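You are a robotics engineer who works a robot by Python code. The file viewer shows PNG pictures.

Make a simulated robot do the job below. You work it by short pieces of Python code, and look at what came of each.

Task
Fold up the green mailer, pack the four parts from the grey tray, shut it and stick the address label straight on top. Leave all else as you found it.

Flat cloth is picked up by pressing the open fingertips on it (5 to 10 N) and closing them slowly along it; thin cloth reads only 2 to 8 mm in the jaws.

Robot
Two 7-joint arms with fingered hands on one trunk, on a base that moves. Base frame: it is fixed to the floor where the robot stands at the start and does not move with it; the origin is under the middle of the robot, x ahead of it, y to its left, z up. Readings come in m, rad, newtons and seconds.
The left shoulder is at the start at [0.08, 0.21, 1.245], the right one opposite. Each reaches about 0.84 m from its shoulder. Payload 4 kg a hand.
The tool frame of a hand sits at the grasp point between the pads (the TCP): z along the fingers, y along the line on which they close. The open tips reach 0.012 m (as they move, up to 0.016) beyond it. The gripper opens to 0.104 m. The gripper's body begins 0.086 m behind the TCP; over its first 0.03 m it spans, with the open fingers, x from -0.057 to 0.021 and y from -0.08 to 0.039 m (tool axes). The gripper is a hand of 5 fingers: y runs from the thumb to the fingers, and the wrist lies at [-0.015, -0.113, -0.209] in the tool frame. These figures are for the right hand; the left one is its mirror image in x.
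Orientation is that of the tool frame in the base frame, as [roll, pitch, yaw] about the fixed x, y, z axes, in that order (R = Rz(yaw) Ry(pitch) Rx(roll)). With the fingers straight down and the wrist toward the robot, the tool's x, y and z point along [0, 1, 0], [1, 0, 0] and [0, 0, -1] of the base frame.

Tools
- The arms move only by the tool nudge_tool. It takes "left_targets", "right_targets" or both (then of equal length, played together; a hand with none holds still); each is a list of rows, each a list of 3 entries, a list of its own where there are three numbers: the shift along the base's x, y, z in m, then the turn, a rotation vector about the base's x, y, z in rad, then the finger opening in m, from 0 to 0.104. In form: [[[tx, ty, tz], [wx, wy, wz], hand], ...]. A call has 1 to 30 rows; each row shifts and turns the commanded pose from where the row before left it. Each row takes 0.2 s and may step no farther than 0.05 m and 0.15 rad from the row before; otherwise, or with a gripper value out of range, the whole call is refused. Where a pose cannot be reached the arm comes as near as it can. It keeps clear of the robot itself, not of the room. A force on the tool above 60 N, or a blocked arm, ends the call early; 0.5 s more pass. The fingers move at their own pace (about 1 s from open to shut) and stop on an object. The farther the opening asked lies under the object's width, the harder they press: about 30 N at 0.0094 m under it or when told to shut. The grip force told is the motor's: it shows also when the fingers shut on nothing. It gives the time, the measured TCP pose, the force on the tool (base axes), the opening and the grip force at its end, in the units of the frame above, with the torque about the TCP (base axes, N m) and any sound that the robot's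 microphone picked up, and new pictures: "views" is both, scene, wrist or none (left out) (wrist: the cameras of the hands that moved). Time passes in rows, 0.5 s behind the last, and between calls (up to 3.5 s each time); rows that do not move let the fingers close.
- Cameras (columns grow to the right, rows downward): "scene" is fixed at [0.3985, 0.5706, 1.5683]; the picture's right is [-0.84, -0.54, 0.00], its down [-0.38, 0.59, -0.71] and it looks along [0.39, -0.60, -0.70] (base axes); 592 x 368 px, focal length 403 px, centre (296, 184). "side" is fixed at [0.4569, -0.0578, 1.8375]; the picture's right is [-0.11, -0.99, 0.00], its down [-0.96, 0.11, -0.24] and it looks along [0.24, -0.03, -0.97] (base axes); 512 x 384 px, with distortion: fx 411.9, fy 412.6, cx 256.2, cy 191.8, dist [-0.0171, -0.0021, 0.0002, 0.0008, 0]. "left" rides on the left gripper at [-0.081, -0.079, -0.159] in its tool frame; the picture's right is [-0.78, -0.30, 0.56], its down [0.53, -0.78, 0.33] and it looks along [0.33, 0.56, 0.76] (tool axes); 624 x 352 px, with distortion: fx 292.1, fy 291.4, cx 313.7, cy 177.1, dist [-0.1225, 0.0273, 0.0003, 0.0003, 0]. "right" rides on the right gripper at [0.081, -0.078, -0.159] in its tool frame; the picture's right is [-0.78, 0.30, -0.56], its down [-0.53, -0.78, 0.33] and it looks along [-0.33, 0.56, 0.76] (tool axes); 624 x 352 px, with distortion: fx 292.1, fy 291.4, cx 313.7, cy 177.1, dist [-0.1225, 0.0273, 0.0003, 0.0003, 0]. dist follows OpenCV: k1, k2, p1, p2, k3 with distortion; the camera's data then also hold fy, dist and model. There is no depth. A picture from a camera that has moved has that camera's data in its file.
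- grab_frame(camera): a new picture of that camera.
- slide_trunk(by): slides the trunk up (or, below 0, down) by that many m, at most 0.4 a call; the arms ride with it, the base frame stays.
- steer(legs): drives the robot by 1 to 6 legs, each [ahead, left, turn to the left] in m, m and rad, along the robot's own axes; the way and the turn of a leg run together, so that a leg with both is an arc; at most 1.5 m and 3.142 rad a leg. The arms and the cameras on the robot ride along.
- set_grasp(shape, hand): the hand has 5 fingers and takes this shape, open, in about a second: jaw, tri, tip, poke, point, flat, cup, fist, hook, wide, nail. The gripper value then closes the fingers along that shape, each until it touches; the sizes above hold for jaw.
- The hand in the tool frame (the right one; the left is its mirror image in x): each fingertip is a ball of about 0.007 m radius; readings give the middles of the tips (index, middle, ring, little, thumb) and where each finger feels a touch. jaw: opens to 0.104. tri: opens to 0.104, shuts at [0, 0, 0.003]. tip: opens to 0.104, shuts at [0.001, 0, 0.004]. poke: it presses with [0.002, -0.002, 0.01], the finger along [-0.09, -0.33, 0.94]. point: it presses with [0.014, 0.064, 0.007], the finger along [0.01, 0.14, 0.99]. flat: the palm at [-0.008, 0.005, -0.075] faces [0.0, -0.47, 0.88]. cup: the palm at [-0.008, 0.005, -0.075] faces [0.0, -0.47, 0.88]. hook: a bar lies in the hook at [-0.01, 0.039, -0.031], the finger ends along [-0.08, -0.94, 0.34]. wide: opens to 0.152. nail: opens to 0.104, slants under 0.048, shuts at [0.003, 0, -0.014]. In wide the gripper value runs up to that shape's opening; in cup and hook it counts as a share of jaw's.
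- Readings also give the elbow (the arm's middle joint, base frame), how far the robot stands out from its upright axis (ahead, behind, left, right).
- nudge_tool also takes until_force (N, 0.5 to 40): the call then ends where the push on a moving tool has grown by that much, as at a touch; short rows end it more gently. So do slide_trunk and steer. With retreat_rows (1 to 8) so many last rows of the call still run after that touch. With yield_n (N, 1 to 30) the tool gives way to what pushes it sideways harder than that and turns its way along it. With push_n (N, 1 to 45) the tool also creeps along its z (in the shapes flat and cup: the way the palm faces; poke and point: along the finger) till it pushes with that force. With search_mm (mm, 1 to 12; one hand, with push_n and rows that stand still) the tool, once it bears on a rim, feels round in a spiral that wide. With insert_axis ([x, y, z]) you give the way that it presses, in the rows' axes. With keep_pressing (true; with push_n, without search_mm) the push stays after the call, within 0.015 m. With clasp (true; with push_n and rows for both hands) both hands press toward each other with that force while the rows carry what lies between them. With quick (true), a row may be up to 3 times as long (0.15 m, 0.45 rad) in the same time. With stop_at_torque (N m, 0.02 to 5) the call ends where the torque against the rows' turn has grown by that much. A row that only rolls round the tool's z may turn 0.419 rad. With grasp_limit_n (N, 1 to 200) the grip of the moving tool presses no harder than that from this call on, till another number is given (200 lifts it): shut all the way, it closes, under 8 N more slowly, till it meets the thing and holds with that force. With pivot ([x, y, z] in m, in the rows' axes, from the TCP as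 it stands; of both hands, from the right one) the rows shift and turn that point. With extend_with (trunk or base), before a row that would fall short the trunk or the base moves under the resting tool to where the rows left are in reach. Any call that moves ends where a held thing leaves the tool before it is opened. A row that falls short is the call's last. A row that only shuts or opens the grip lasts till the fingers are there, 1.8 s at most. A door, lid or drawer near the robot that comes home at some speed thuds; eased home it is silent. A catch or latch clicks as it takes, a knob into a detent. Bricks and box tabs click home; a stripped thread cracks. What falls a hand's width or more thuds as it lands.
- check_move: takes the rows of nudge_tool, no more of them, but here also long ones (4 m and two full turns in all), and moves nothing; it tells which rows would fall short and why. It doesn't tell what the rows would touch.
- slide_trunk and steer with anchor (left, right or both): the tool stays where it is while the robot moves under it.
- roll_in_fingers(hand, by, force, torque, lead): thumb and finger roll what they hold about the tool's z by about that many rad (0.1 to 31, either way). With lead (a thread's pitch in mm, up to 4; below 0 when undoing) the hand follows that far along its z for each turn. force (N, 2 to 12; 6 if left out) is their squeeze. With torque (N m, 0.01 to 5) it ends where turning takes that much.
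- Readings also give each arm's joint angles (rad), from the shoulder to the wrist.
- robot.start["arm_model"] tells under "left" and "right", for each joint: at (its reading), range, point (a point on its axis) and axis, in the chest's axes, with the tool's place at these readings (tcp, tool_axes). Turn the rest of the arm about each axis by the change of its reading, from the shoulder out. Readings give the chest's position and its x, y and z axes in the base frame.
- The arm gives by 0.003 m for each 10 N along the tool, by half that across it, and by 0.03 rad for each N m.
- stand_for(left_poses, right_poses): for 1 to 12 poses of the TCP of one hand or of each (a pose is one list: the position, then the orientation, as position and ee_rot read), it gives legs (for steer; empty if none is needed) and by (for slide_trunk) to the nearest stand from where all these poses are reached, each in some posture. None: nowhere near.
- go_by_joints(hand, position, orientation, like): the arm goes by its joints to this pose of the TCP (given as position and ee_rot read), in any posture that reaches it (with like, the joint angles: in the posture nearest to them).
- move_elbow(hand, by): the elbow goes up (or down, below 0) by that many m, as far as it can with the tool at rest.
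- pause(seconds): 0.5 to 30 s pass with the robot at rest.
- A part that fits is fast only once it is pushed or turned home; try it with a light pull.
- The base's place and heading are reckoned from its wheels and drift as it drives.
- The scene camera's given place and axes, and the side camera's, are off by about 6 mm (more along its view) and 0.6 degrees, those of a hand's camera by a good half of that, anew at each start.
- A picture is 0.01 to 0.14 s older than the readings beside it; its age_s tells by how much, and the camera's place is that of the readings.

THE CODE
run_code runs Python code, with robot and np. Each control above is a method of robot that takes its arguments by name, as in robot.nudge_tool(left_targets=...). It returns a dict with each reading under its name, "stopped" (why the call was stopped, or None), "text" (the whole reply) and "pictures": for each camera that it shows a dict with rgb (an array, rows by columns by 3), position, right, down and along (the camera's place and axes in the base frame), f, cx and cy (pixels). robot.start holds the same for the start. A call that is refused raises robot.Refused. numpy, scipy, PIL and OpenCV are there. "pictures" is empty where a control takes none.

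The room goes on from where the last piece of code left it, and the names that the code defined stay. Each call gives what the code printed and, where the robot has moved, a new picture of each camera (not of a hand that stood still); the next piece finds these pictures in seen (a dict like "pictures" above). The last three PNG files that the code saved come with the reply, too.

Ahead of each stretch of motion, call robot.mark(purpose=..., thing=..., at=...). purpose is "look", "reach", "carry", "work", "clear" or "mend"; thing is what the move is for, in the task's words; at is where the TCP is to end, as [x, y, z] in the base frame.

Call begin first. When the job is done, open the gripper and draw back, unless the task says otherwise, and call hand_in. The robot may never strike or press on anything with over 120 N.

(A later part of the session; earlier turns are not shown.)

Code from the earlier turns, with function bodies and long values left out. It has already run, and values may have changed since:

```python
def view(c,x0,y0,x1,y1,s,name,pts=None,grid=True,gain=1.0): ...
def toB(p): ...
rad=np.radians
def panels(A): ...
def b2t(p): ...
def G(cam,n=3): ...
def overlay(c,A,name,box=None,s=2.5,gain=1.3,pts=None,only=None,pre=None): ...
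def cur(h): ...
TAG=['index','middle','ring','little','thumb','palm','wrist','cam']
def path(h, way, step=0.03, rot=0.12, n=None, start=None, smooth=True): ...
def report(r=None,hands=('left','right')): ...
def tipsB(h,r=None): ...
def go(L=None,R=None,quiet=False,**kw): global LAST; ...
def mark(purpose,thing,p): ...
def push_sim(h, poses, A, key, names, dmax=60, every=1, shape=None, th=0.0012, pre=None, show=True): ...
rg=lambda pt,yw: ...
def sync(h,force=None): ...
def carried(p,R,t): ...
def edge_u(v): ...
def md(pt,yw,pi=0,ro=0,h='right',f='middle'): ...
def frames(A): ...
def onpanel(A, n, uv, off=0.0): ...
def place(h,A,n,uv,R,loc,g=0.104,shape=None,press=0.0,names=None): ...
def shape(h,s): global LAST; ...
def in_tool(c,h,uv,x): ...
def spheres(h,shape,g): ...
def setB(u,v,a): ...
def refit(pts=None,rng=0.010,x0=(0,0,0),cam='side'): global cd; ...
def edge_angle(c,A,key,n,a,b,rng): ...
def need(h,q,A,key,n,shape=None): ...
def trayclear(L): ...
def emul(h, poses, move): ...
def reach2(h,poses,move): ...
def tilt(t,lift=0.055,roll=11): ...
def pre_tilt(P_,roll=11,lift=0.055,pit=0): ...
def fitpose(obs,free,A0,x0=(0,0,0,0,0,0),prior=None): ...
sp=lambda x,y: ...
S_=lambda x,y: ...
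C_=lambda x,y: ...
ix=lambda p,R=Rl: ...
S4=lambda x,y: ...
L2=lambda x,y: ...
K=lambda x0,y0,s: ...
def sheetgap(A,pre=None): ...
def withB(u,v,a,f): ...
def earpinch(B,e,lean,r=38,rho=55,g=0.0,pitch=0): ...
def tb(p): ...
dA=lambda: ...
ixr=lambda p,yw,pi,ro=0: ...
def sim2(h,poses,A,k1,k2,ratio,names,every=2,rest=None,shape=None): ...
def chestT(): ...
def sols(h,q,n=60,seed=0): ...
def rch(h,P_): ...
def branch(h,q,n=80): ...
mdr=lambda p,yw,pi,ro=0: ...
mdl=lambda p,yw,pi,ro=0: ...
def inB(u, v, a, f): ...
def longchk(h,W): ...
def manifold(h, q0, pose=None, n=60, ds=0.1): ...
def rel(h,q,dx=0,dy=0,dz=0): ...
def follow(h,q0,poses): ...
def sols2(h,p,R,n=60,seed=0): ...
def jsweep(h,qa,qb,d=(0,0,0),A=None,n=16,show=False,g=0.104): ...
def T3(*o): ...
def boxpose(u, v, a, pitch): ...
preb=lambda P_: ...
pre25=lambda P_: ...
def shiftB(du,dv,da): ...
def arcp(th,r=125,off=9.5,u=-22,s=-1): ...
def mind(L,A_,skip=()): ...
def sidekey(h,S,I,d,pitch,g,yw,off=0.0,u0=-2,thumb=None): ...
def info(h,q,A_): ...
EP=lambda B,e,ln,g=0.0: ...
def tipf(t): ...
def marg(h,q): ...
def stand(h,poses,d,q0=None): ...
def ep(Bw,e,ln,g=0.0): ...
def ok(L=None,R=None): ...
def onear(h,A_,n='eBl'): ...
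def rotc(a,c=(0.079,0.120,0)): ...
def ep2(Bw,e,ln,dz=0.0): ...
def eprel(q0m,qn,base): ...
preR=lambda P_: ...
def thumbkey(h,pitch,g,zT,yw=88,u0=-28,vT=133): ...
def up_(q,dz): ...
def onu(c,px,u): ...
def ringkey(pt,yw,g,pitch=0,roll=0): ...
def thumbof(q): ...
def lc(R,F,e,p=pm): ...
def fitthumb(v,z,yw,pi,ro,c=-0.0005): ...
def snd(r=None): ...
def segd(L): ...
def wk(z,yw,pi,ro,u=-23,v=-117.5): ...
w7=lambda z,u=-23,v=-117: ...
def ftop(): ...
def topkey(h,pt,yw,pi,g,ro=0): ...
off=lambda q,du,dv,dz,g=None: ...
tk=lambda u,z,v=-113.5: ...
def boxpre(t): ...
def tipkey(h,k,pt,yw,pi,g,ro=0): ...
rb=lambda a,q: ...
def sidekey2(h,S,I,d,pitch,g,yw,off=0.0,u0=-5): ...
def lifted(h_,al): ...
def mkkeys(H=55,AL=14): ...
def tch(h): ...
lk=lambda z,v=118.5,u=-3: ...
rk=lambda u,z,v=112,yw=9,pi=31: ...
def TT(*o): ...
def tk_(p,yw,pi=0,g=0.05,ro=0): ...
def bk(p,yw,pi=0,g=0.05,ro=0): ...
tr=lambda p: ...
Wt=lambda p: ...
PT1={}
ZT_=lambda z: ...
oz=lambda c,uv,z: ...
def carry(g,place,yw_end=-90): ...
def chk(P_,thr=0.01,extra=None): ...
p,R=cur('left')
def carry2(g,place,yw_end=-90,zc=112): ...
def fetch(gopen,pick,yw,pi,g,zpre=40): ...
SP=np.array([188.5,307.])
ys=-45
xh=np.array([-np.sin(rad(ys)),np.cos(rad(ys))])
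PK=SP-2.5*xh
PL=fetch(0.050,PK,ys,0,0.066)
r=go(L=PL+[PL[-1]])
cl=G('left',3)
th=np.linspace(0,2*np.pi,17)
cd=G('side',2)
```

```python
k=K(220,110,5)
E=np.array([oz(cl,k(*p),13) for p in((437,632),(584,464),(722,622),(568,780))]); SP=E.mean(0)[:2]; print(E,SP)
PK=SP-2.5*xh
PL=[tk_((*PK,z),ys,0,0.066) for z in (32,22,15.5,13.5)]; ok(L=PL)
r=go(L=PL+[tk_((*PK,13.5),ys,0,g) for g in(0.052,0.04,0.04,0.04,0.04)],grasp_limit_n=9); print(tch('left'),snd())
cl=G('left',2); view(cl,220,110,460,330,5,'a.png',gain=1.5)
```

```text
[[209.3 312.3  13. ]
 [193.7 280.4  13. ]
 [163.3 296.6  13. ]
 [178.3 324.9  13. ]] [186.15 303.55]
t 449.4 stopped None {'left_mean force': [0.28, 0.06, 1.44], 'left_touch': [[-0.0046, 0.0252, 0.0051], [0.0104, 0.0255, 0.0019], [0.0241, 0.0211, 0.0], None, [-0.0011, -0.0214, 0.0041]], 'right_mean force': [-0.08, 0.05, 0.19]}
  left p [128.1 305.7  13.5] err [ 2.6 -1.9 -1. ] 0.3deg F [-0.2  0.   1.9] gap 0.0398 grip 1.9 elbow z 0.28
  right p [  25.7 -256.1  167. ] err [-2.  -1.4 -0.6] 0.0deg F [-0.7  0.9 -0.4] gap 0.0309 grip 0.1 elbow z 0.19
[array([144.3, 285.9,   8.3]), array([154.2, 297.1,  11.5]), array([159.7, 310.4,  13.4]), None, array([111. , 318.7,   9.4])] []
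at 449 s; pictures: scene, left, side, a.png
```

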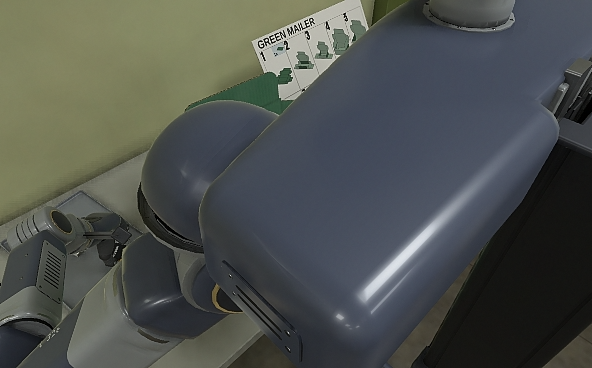

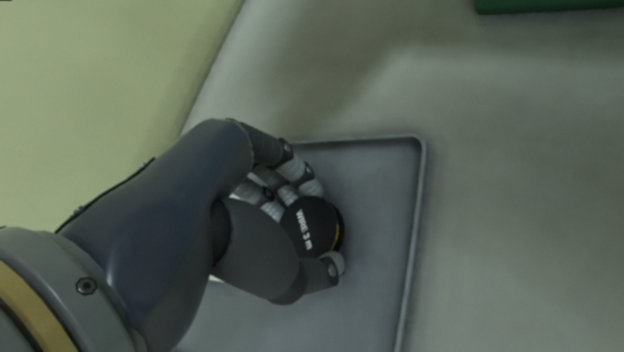

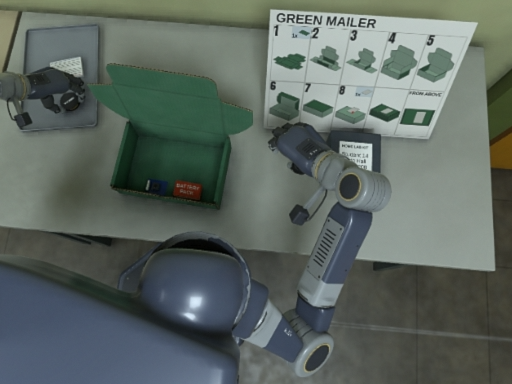

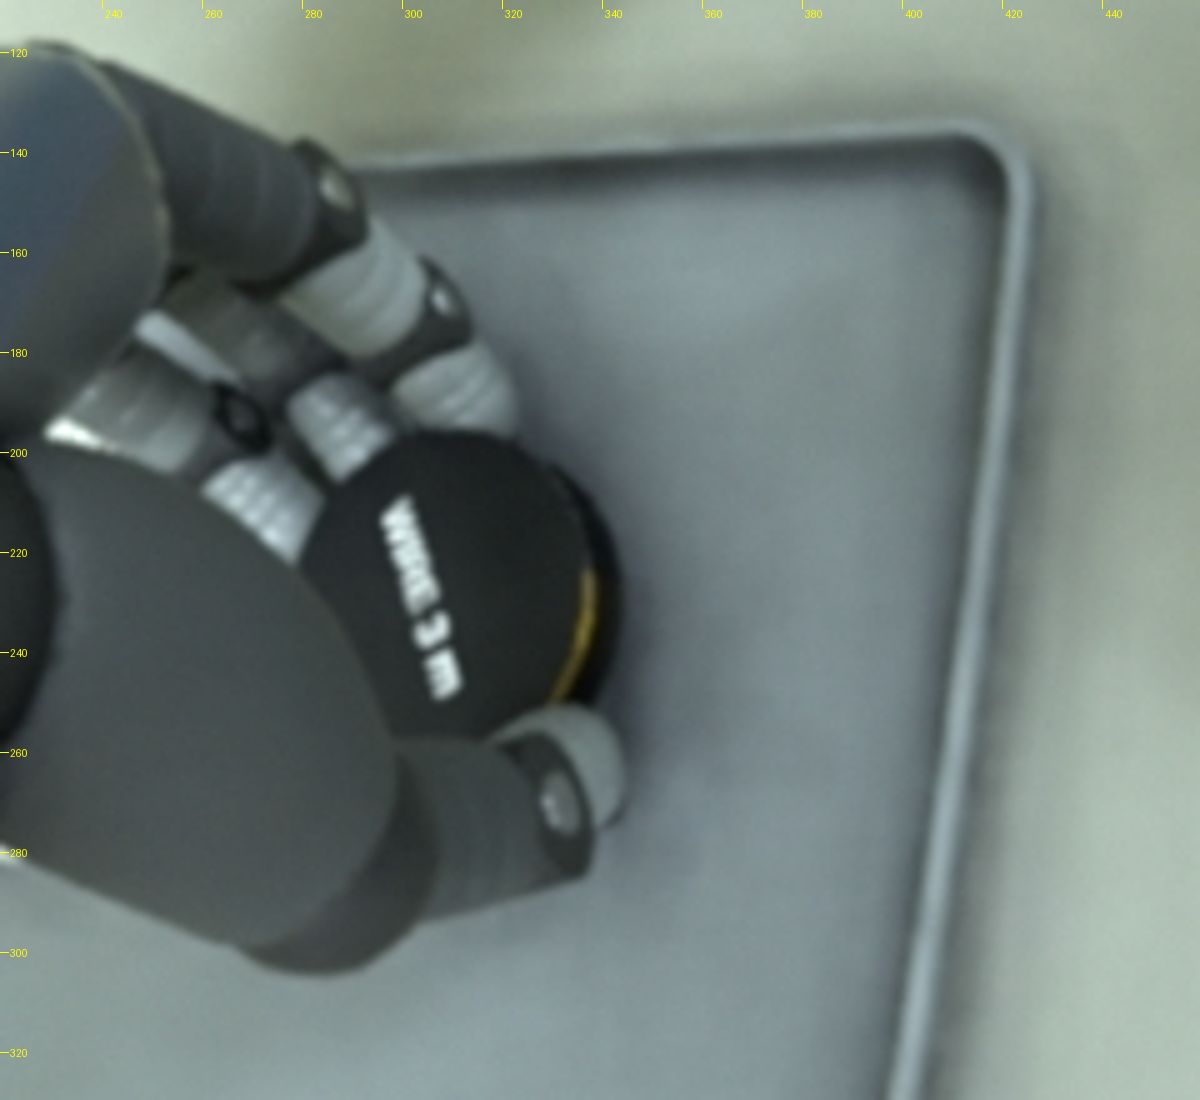

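```python
p,R=cur('left'); g=0.033
r=go(L=[(p,R,g)]*3,quiet=True); print(r['left_finger_force'],r['left_finger_gap'])
assert r['left_finger_force']>5
def carry3(g,place,yw_end=-90,zc=112):
    p,R=cur('left'); y0=np.degrees(np.arctan2(R[1,1],R[0,1])); P_=[(p+[0,0,0.008],R,g)]
    way=[(p+[-0.004,0,0.035],R,g),bk((max(min(p[0]*1000-70,120),50),min(p[1]*1000,345)-20,90),y0+(yw_end-y0)*0.35,0,g),bk((-5,225,zc),y0+(yw_end-y0)*0.75,0,g),bk((-5,135,zc),y0+(yw_end-y0)*0.96,0,g),bk((place[0]-4,place[1]+6,zc-12),yw_end,0,g),bk((place[0],place[1],60),yw_end,0,g),bk((place[0],place[1],place[2]+8),yw_end,0,g)]
    return P_+path('left',way,step=0.036,rot=0.13,start=P_[0])
PL=carry3(g,(10,-42,12.5)); chk(PL,0.012); ok(L=PL)
mark('carry','wire spool',np.array([10,-42,12.5])/1000)
r=go(L=PL)
if not r['stopped']:
    r=go(L=[bk((10,-42,z),-90,0,g) for z in (16,13,10.5)],until_force=2.5)
print(tch('left'),snd())
cl=G('left',2); view(cl,150,60,450,330,4,'a.png',gain=1.8)
```

```text
8.7 0.0392
[ 10. -42.  20.] {'Ir': 'middle 12'}
17 ['every row is in reach'] palm-index 162
t 454.3 stopped None {'left_touch': [[-0.0037, 0.0229, 0.0026], [0.0102, 0.0266, 0.0032], [0.0246, 0.0196, -0.0006], None, [0.0015, -0.0207, 0.0017]]}
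  left p [ 11.5 -43.5  18.3] err [ 1.5 -1.5 -2.2] 0.2deg F [-0.7  0.6  0.1] gap 0.0394 grip 9.0 elbow z 0.27
  right p [  26.9 -255.6  167.3] err [-0.8 -0.9 -0.3] 0.0deg F [0.6 0.4 0.3] gap 0.0309 grip 0.1 elbow z 0.19
t 455.5 stopped stopped in row 3 (left hand): the force on the tool changed by as much as was asked; the commanded pose now lies on the row's line, as far along as the tool got {'left_touch': [[-0.0041, 0.023, 0.0022], [0.0103, 0.0264, 0.0038], [0.024, 0.0195, -0.001], None, [0.0008, -0.0202, 0.0003]]}
  left p [ 13.4 -45.   12.7] err [0. 0. 0.] 0.0deg F [ 0.2  0.4 -0.1] gap 0.0393 grip 9.0 elbow z 0.27
  right p [  27.2 -255.6  167.1] err [-0.5 -0.9 -0.5] 0.0deg F [-0.5  0.1 -0.3] gap 0.0309 grip 0.0 elbow z 0.19
[array([  9.3, -68. ,  10.5]), array([ 23.7, -71.4,   8.9]), array([ 37.4, -64.5,  13.6]), None, array([ 14.2, -24.8,  12.3])] []
at 456 s; pictures: scene, left, side, a.png
```

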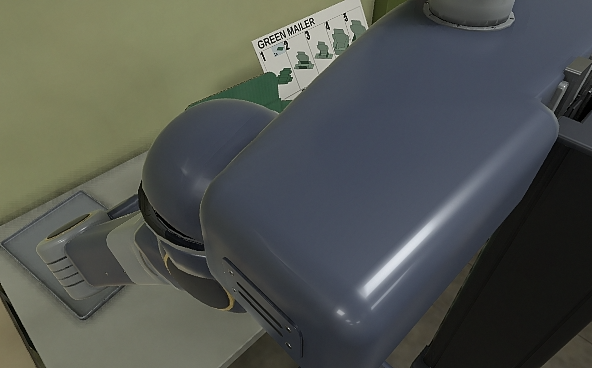

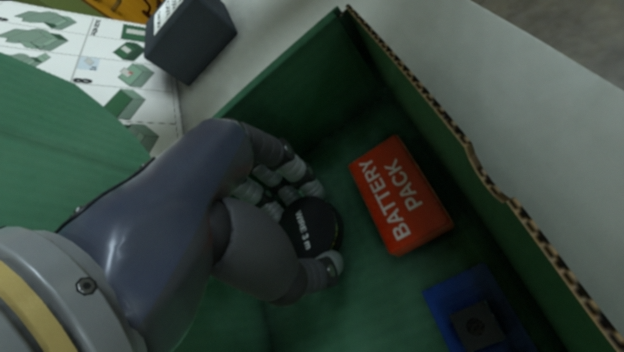

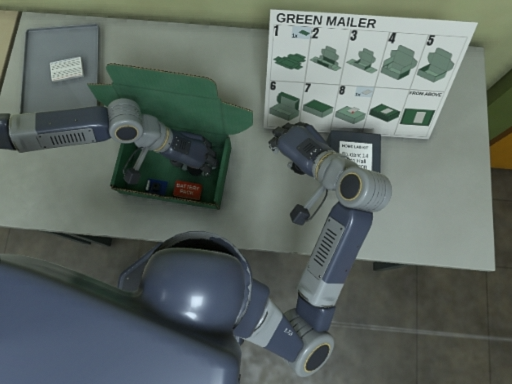

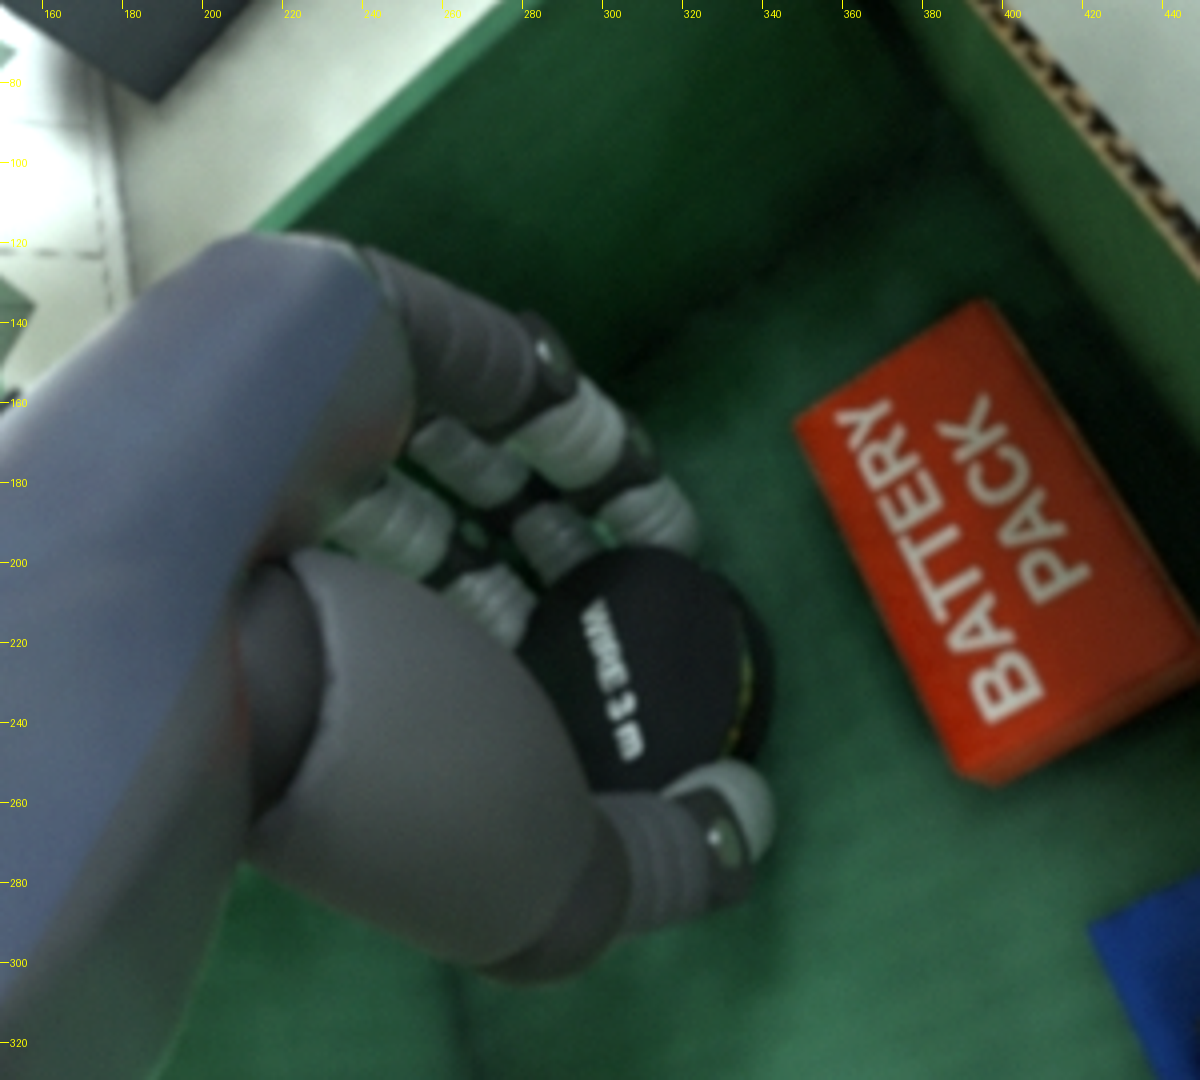

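```python
import inspect
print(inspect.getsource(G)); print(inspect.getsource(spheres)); print(TAG); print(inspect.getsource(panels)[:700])
cd=G('side'); cl=G('left'); cs=G('scene')
overlay(cd,None,'a.png',s=2); overlay(cl,None,'b.png',s=1.8)
report()
g=0.072
P_=fetch(0.060,(286,328),18,0,g); chk(P_)
for q in P_: print(np.round(q[0]*1000),round(np.degrees(np.arctan2(q[1][1,1],q[1][0,1]))),round(q[2],3))
print(PT1)
```

```text
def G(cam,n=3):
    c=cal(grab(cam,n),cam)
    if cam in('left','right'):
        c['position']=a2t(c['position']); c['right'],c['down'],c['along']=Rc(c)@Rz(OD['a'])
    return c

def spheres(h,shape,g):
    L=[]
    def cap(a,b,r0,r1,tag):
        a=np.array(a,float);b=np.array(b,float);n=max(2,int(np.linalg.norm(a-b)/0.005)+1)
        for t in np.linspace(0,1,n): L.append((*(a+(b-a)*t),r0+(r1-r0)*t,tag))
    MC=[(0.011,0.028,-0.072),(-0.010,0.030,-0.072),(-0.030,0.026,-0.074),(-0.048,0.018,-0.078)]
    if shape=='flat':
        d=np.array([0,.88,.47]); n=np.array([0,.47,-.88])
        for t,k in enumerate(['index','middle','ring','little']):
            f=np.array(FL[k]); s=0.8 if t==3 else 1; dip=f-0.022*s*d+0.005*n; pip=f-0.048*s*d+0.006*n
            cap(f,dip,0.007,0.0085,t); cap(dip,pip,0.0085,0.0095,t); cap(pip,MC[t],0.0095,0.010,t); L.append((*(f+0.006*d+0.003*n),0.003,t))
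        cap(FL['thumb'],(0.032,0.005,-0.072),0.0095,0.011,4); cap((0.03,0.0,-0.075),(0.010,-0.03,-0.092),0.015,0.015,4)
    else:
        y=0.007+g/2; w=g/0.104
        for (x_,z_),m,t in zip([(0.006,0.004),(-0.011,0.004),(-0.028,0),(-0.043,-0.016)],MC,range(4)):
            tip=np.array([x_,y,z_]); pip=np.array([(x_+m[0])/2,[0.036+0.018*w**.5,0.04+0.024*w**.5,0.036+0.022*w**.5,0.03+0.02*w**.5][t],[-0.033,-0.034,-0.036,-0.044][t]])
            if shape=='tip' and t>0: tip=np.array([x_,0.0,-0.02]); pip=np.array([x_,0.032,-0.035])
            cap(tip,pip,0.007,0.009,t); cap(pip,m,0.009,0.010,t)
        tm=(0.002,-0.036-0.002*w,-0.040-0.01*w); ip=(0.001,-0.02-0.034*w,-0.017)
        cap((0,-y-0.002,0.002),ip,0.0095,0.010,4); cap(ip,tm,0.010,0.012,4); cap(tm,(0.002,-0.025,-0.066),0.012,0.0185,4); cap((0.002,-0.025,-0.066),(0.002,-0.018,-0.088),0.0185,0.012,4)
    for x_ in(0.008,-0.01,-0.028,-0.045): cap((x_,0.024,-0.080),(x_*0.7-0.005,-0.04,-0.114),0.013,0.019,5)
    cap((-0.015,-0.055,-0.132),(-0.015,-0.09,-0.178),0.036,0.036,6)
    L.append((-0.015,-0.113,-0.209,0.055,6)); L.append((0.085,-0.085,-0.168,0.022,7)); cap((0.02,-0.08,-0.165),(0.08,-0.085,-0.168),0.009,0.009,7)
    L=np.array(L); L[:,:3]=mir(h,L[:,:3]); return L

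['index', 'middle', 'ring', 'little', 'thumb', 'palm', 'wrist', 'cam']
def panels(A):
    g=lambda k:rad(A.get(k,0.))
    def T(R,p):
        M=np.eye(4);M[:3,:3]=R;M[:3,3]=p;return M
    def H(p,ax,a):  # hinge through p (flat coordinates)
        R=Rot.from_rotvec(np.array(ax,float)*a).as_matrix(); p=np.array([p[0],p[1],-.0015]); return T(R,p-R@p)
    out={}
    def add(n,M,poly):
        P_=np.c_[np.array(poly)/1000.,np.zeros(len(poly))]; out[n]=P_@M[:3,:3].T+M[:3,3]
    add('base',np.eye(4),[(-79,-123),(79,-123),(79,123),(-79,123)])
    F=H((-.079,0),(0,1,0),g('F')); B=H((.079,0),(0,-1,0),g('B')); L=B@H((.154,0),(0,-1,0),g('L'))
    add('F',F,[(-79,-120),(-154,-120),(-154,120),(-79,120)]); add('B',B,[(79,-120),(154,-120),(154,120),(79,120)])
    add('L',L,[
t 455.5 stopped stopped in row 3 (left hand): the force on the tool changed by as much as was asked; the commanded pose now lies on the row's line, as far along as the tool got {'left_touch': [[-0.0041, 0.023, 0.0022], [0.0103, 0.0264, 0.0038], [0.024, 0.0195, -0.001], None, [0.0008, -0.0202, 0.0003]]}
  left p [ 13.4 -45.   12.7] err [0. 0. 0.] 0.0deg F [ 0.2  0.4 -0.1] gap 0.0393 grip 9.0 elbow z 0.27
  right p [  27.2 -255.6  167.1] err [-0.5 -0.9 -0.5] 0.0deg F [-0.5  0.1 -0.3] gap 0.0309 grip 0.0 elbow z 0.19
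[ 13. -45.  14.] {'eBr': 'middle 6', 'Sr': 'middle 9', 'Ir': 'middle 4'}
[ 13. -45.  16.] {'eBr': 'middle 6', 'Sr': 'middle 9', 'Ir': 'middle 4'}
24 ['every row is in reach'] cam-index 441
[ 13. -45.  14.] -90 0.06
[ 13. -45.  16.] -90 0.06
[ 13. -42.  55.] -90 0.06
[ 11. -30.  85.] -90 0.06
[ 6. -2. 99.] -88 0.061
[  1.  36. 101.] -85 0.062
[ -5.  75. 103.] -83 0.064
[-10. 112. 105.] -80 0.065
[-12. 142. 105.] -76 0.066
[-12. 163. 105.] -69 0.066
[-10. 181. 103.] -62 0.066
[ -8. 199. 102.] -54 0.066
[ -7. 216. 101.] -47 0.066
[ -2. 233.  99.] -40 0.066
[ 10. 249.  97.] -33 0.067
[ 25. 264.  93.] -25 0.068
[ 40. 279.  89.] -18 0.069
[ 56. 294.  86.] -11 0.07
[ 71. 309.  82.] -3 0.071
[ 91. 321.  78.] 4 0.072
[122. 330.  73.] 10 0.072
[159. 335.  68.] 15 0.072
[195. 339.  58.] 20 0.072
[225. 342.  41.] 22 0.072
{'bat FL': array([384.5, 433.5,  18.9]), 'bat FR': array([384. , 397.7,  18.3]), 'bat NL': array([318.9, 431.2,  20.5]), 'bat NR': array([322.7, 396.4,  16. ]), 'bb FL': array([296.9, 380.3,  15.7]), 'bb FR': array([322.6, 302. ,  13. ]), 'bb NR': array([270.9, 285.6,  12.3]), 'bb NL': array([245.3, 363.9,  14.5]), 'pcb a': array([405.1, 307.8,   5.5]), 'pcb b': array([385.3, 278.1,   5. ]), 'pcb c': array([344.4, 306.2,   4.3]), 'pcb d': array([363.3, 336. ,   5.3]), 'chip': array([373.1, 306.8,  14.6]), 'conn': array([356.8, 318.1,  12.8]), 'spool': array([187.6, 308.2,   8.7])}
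at 456 s; pictures: scene, side, a.png, b.png
```

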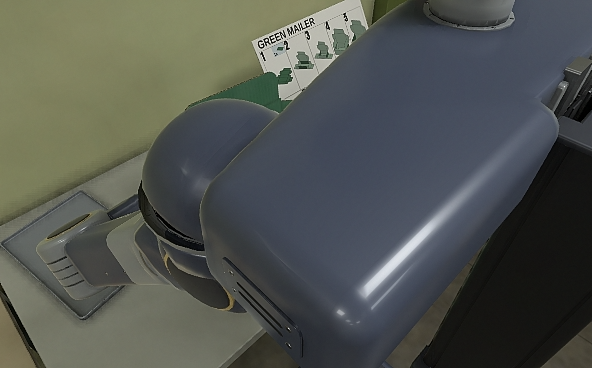

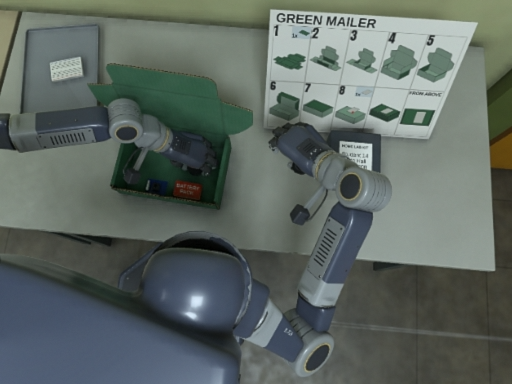

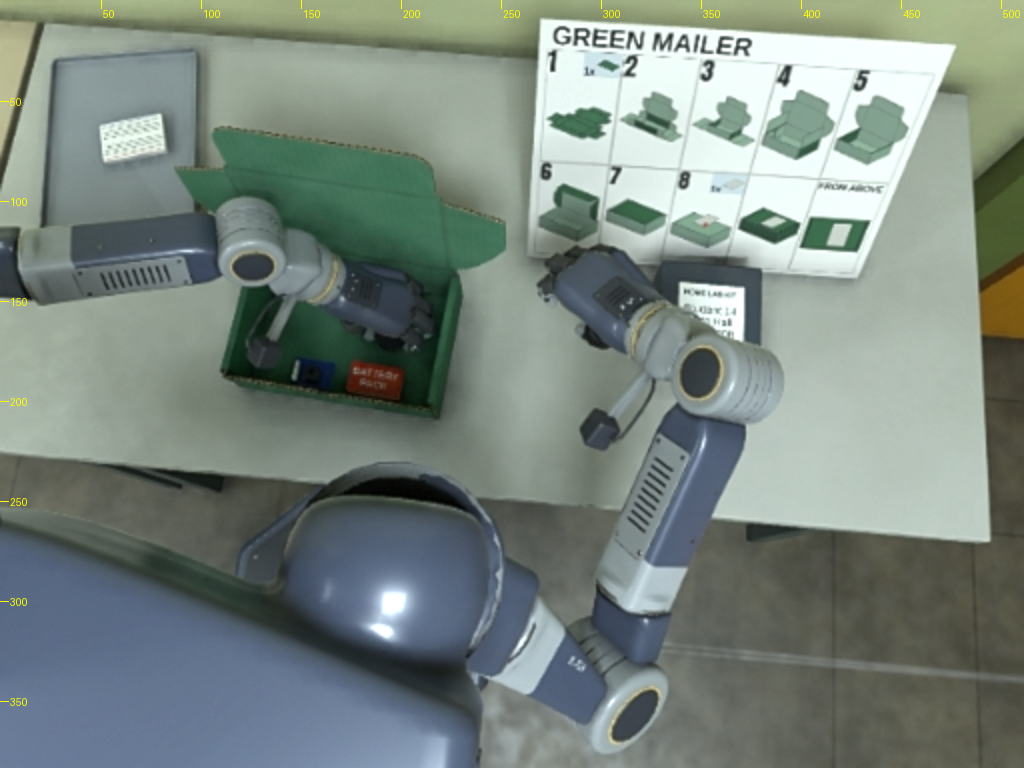

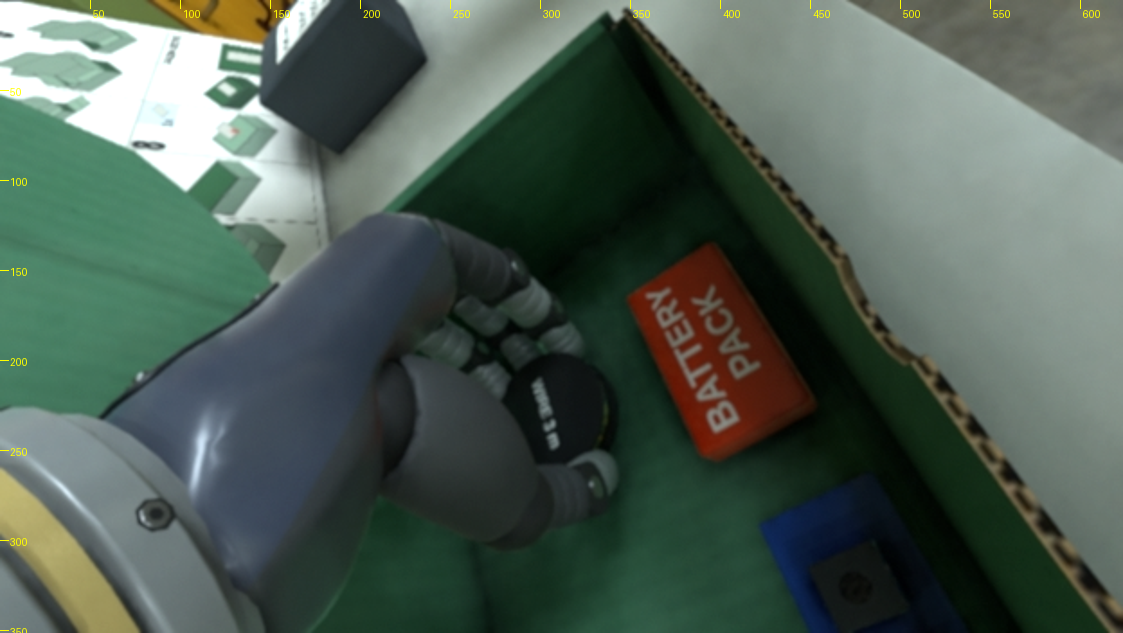

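```python
view(cd,35,40,105,100,10,'a.png')
```

```text
at 456 s; pictures: a.png
```

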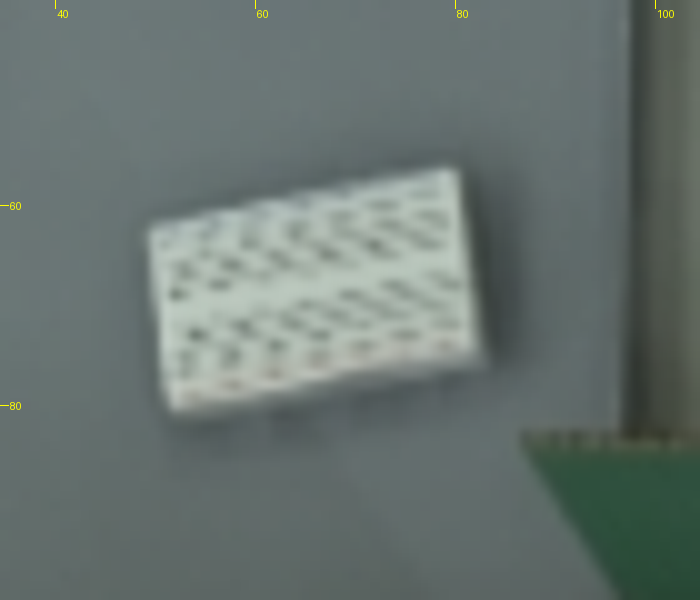

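```python
k=K(35,40,10)
C=np.array([oz(cd,k(*x),13) for x in [(148,226),(457,166),(478,352),(168,408)]]); print(C,C.mean(0)); d=C[0]-C[3]+C[1]-C[2]; print(np.degrees(np.arctan2(d[1],d[0])))
g=0.072
P_=fetch(0.057,(285,329),18,0,g); ok(L=P_)
mark('clear','wire spool',P_[2][0]); go(P_[:2],quiet=True) if False else None
mark('reach','breadboard',tb((285,329,13.5)))
go(P_)
cl=G('left'); overlay(cl,None,'b.png',s=2)
print(np.round(toB(b2t(tipsB('left')))*1000,1))
```

```text
[[298.4 381.4  13. ]
 [322.9 302.1  13. ]
 [269.1 285.6  13. ]
 [246.1 364.4  13. ]] [284.125 333.375  13.   ]
17.522983873769153
t 460.8 stopped None {}
  left p [224.1 345.   42.1] err [0.5 2.6 1.1] 0.4deg F [-0.   0.7  0.1] gap 0.0711 grip 0.0 elbow z 0.25
  right p [  27.2 -254.9  167.3] err [-0.5 -0.2 -0.3] 0.0deg F [ 0.6 -0.  -0.3] gap 0.0309 grip 0.1 elbow z 0.19
[[327.3 339.2  36.3]
 [322.4 355.4  37.3]
 [317.4 371.9  40.6]
 [313.  385.1  52.9]
 [244.1 318.2  38.5]]
at 461 s; pictures: scene, left, side, b.png
```

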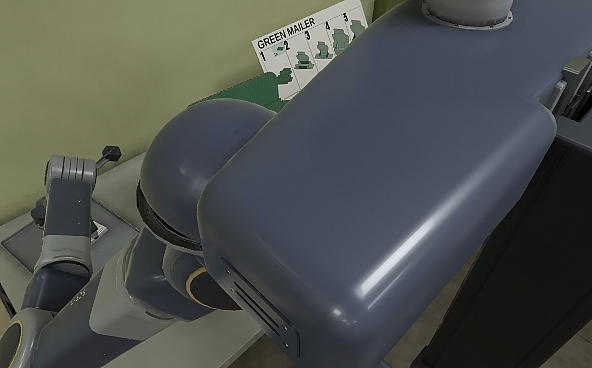

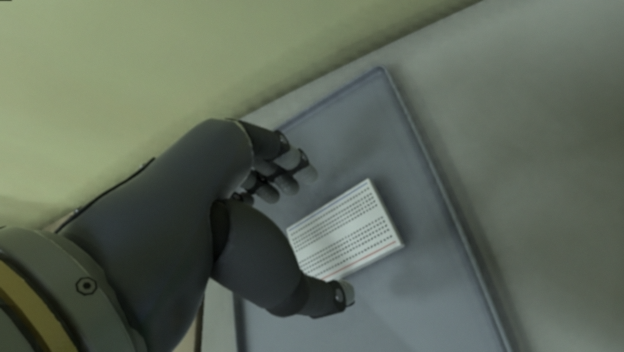

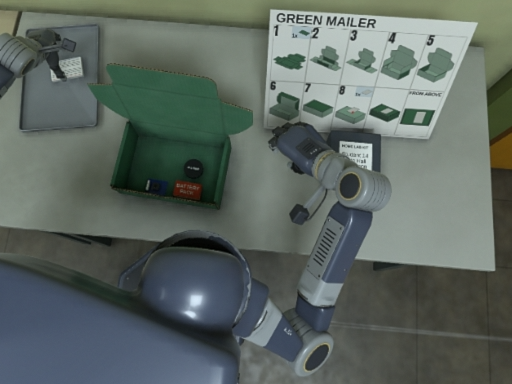

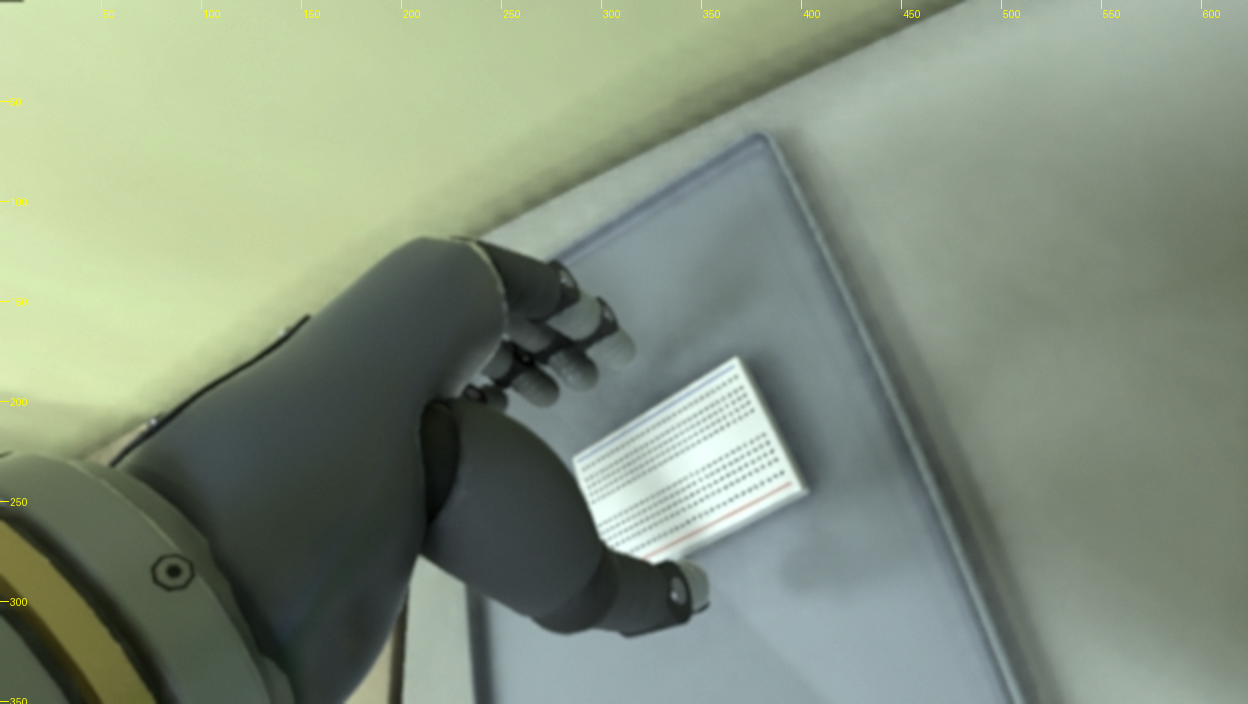

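```python
k=K(0,0,2)
for z in (9,11,13):
    C=np.array([oz(cl,k(*x),z) for x in [(572,459),(738,356),(805,488)]]); print(z,C.tolist(),np.linalg.norm(C[0]-C[1]),np.linalg.norm(C[2]-C[1]),(C[0]+C[2])/2, np.degrees(np.arctan2(*(C[0]-C[1])[[1,0]]))-90)
ks=K(35,40,10)
for a,b in [((572,459),(148,226)),((738,356),(457,166)),((805,488),(478,352))]: print(TT((cl,k(*a)),(cd,ks(*b))))
```

```text
9 [[299.5, 381.3, 9.0], [324.9, 301.8, 9.0], [272.3, 284.2, 9.0]] 83.45903186594006 55.466386217239695 [285.9  332.75   9.  ] 17.718517530231736
11 [[298.8, 379.7, 11.0], [324.0, 301.0, 11.0], [271.9, 283.6, 11.0]] 82.63613011268133 54.92877205982309 [285.35 331.65  11.  ] 17.755237441084518
13 [[298.1, 378.1, 13.0], [323.0, 300.2, 13.0], [271.5, 283.0, 13.0]] 81.78276101966725 54.29631663381964 [284.8  330.55  13.  ] 17.725988509466646
(array([300.9, 384.2,   6.9]), [1.2, 0.4])
(array([318.6, 297.3,  21.2]), [0.8, 0.2])
(array([271. , 285.1,  11. ]), [2.7, 0.7])
at 461 s; pictures: none, as the robot has not moved
```

```python
sync('left')
yw=17.7; cen=np.array([285.4,331.8])-5*np.array([-np.sin(rad(yw)),np.cos(rad(yw))])
P_=[tk_((cen[0],cen[1],z),yw,0,0.072) for z in (26,18,15,13.2)]
ok(L=P_)
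mark('reach','breadboard',P_[-1][0])
go(P_[:2],quiet=True); go(P_[2:],until_force=2.5)
print(np.round(toB(b2t(tipsB('left')))*1000,1))
p,R=cur('left'); go([(p,R,0.046)]*3,grasp_limit_n=10); print(tch('left'))
cl=G('left'); overlay(cl,None,'b.png',s=2)
```

```text
t 462.3 stopped None {}
  left p [224.4 341.6  13.6] err [-1.3  0.9 -0.6] 0.4deg F [-1.   0.7  0. ] gap 0.0711 grip 0.0 elbow z 0.24
  right p [  26.8 -256.1  168. ] err [-0.9 -1.4  0.4] 0.0deg F [ 0.9 -0.9  0.1] gap 0.0309 grip 0.1 elbow z 0.19
[[327.4 335.4   8.2]
 [322.7 351.6   9.3]
 [317.8 368.1  12.7]
 [313.5 381.2  25.2]
 [244.  315.2   9.6]]
t 463.5 stopped None {'left_mean force': [0.08, -0.05, 0.12], 'left_touch': [[-0.0059, 0.0289, 0.0038], [0.0115, 0.0269, 0.0042], [0.0292, 0.0273, 0.0024], None, [-0.0013, -0.0265, 0.0031]], 'right_mean force': [0.06, 0.02, -0.17]}
  left p [224.4 341.8  14. ] err [-1.3  1.1 -0.2] 0.4deg F [ 0.  -0.4 -0.6] gap 0.049 grip 10.0 elbow z 0.24
  right p [  26.7 -256.1  168.1] err [-1.  -1.4  0.5] 0.0deg F [ 0.4 -0.7  0.9] gap 0.0309 grip 0.1 elbow z 0.19
[array([253.4, 347.2,  10.3]), array([245.1, 362.5,   9.9]), array([238.8, 379.1,  11.8]), None, array([200.3, 330.7,  10.7])]
at 464 s; pictures: scene, left, side, b.png
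```

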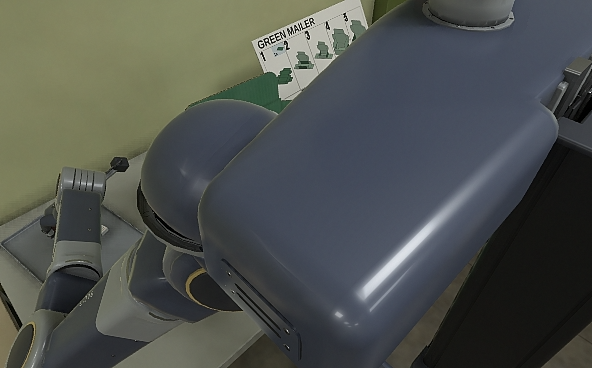

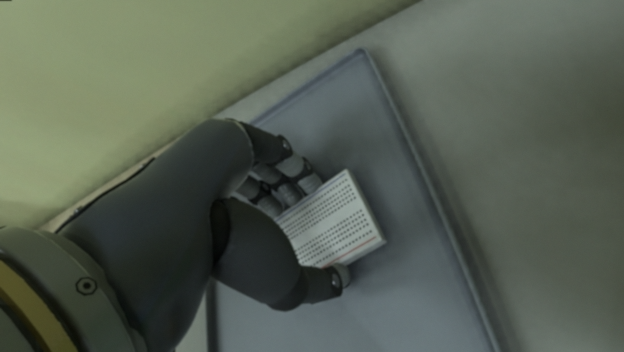

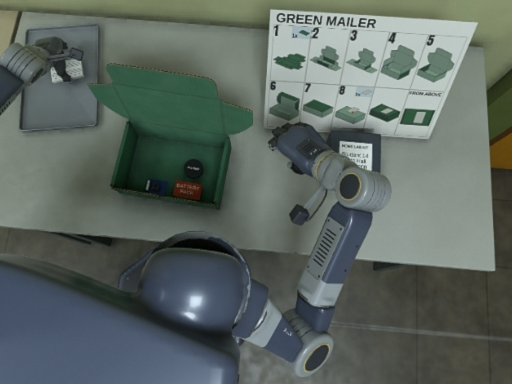

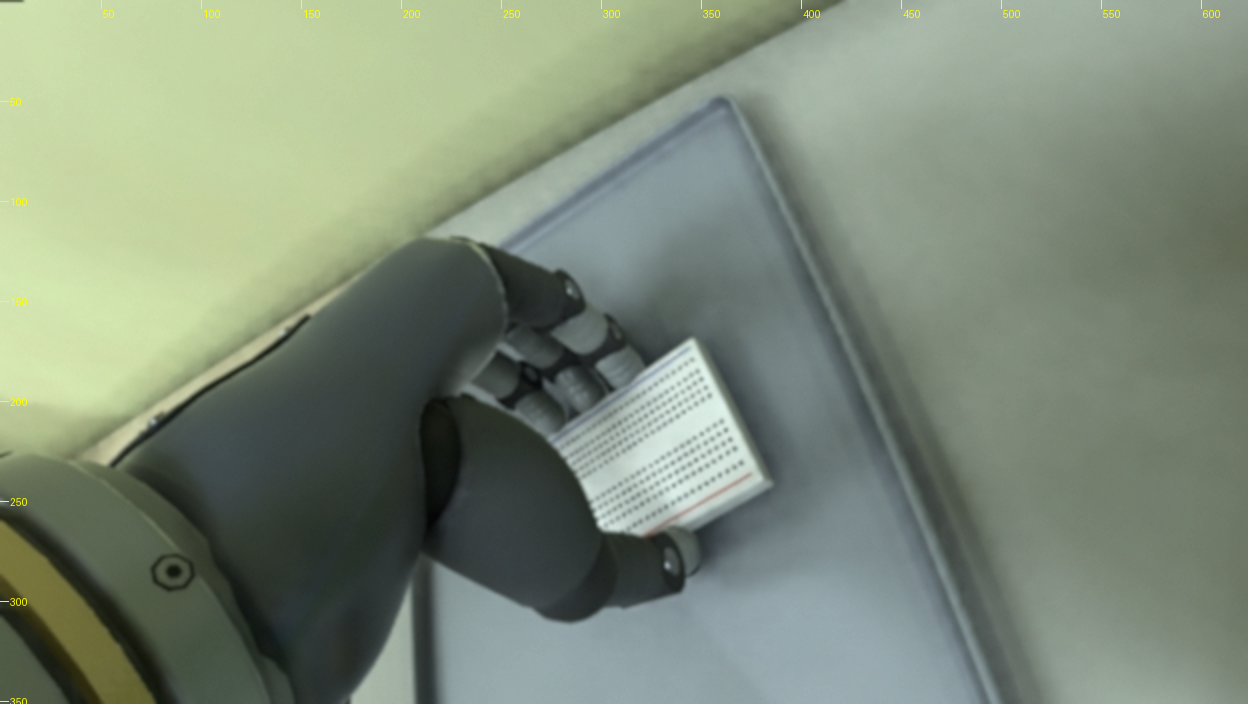

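```python
cd=G('side'); view(cd,100,110,240,220,7,'a.png',pts=b2t(np.array([[-22,15,10],[60,15,10],[60,70,10],[-22,70,10]])/1000))
P_=carry3(0.046,(14,42,12.5)); chk(P_+[bk((14,42,12),-90,0,0.07)])
for q in P_: print(np.round(q[0]*1000),round(np.degrees(np.arctan2(q[1][1,1],q[1][0,1]))))
```

```text
22 ['every row is in reach'] middle-index 235
[226. 341.  22.] 22
[214. 339.  46.] 20
[198. 336.  59.] 13
[179. 332.  66.] 6
[159. 328.  74.] -2
[140. 325.  82.] -9
[121. 318.  89.] -17
[100. 306.  93.] -24
[ 80. 290.  97.] -32
[ 59. 274. 101.] -39
[ 38. 258. 104.] -46
[ 18. 242. 108.] -54
[  2. 224. 111.] -61
[ -4. 199. 112.] -69
[ -5. 171. 112.] -76
[ -4. 142. 111.] -83
[ -0. 109. 108.] -87
[  5.  76. 102.] -89
[10. 53. 86.] -90
[13. 43. 56.] -90
[14. 42. 20.] -90
at 464 s; pictures: scene, side, a.png
```

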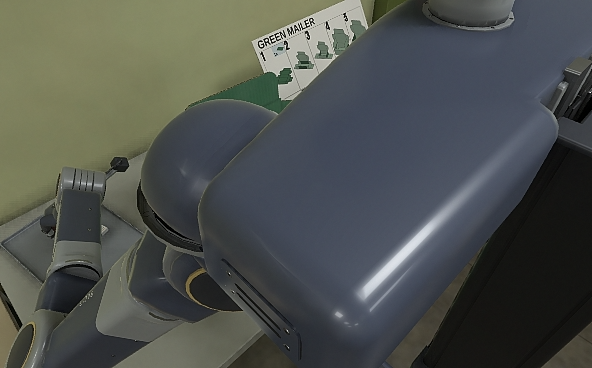

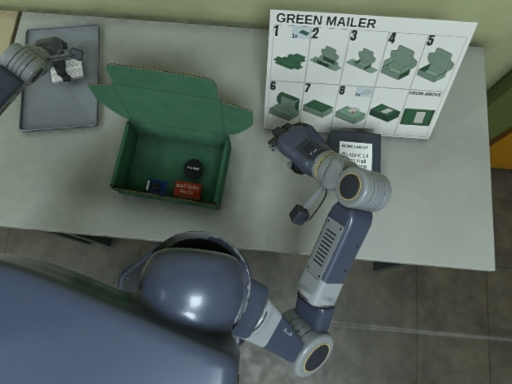

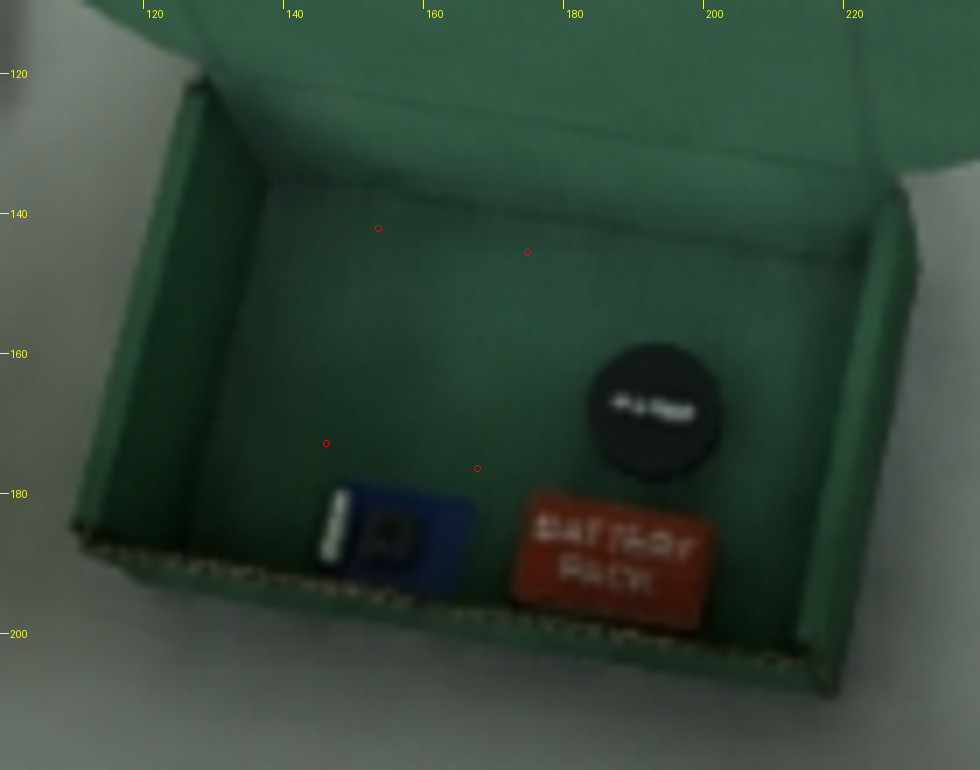

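```python
ok(L=P_)
mark('carry','breadboard',np.array([14,42,12.5])/1000)
r=go(P_)
print(tch('left'))
if not r['stopped']:
    sync('left')
    go([bk((14,42,z),-90,0,0.046) for z in (16.5,14,12)],until_force=2.5)
    print(tch('left'))
cl=G('left'); overlay(cl,None,'b.png',s=2)
```

```text
t 468.3 stopped None {'left_touch': [[-0.0063, 0.0276, 0.0046], [0.0112, 0.0277, 0.005], [0.0272, 0.0265, 0.0069], None, [-0.0009, -0.0266, 0.0036]]}
  left p [ 9.1 42.5 18.2] err [-4.9  0.5 -2.3] 0.4deg F [-0.6  0.3  1.4] gap 0.0495 grip 9.8 elbow z 0.25
  right p [  26.5 -256.6  168. ] err [-1.2 -1.9  0.4] 0.0deg F [ 1.  -0.5 -0.7] gap 0.0309 grip 0.1 elbow z 0.19
[array([ 2.8, 14.9, 13.7]), array([20.3, 14.8, 13.3]), array([36.3, 16. , 11.5]), None, array([ 8.2, 69.1, 14.4])]
t 469.4 stopped stopped in row 3 (left hand): the force on the tool changed by as much as was asked; the commanded pose now lies on the row's line, as far along as the tool got {'left_touch': [[-0.0069, 0.0285, 0.0042], [0.0107, 0.0282, 0.0043], [0.0267, 0.0281, 0.0064], None, [-0.0003, -0.0268, 0.0027]]}
  left p [14.8 41.3 18.5] err [0. 0. 0.] 0.0deg F [0.2 0.5 1.4] gap 0.0495 grip 10.1 elbow z 0.25
  right p [  26.6 -256.4  167.9] err [-1.1 -1.7  0.3] 0.0deg F [ 0.5  0.5 -0.3] gap 0.0309 grip 0.1 elbow z 0.19
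[array([ 7.9, 12.8, 14.4]), array([25.5, 13.1, 14.3]), array([41.5, 13.2, 12.2]), None, array([14.4, 68.1, 15.6])]
at 469 s; pictures: scene, left, side, b.png
```

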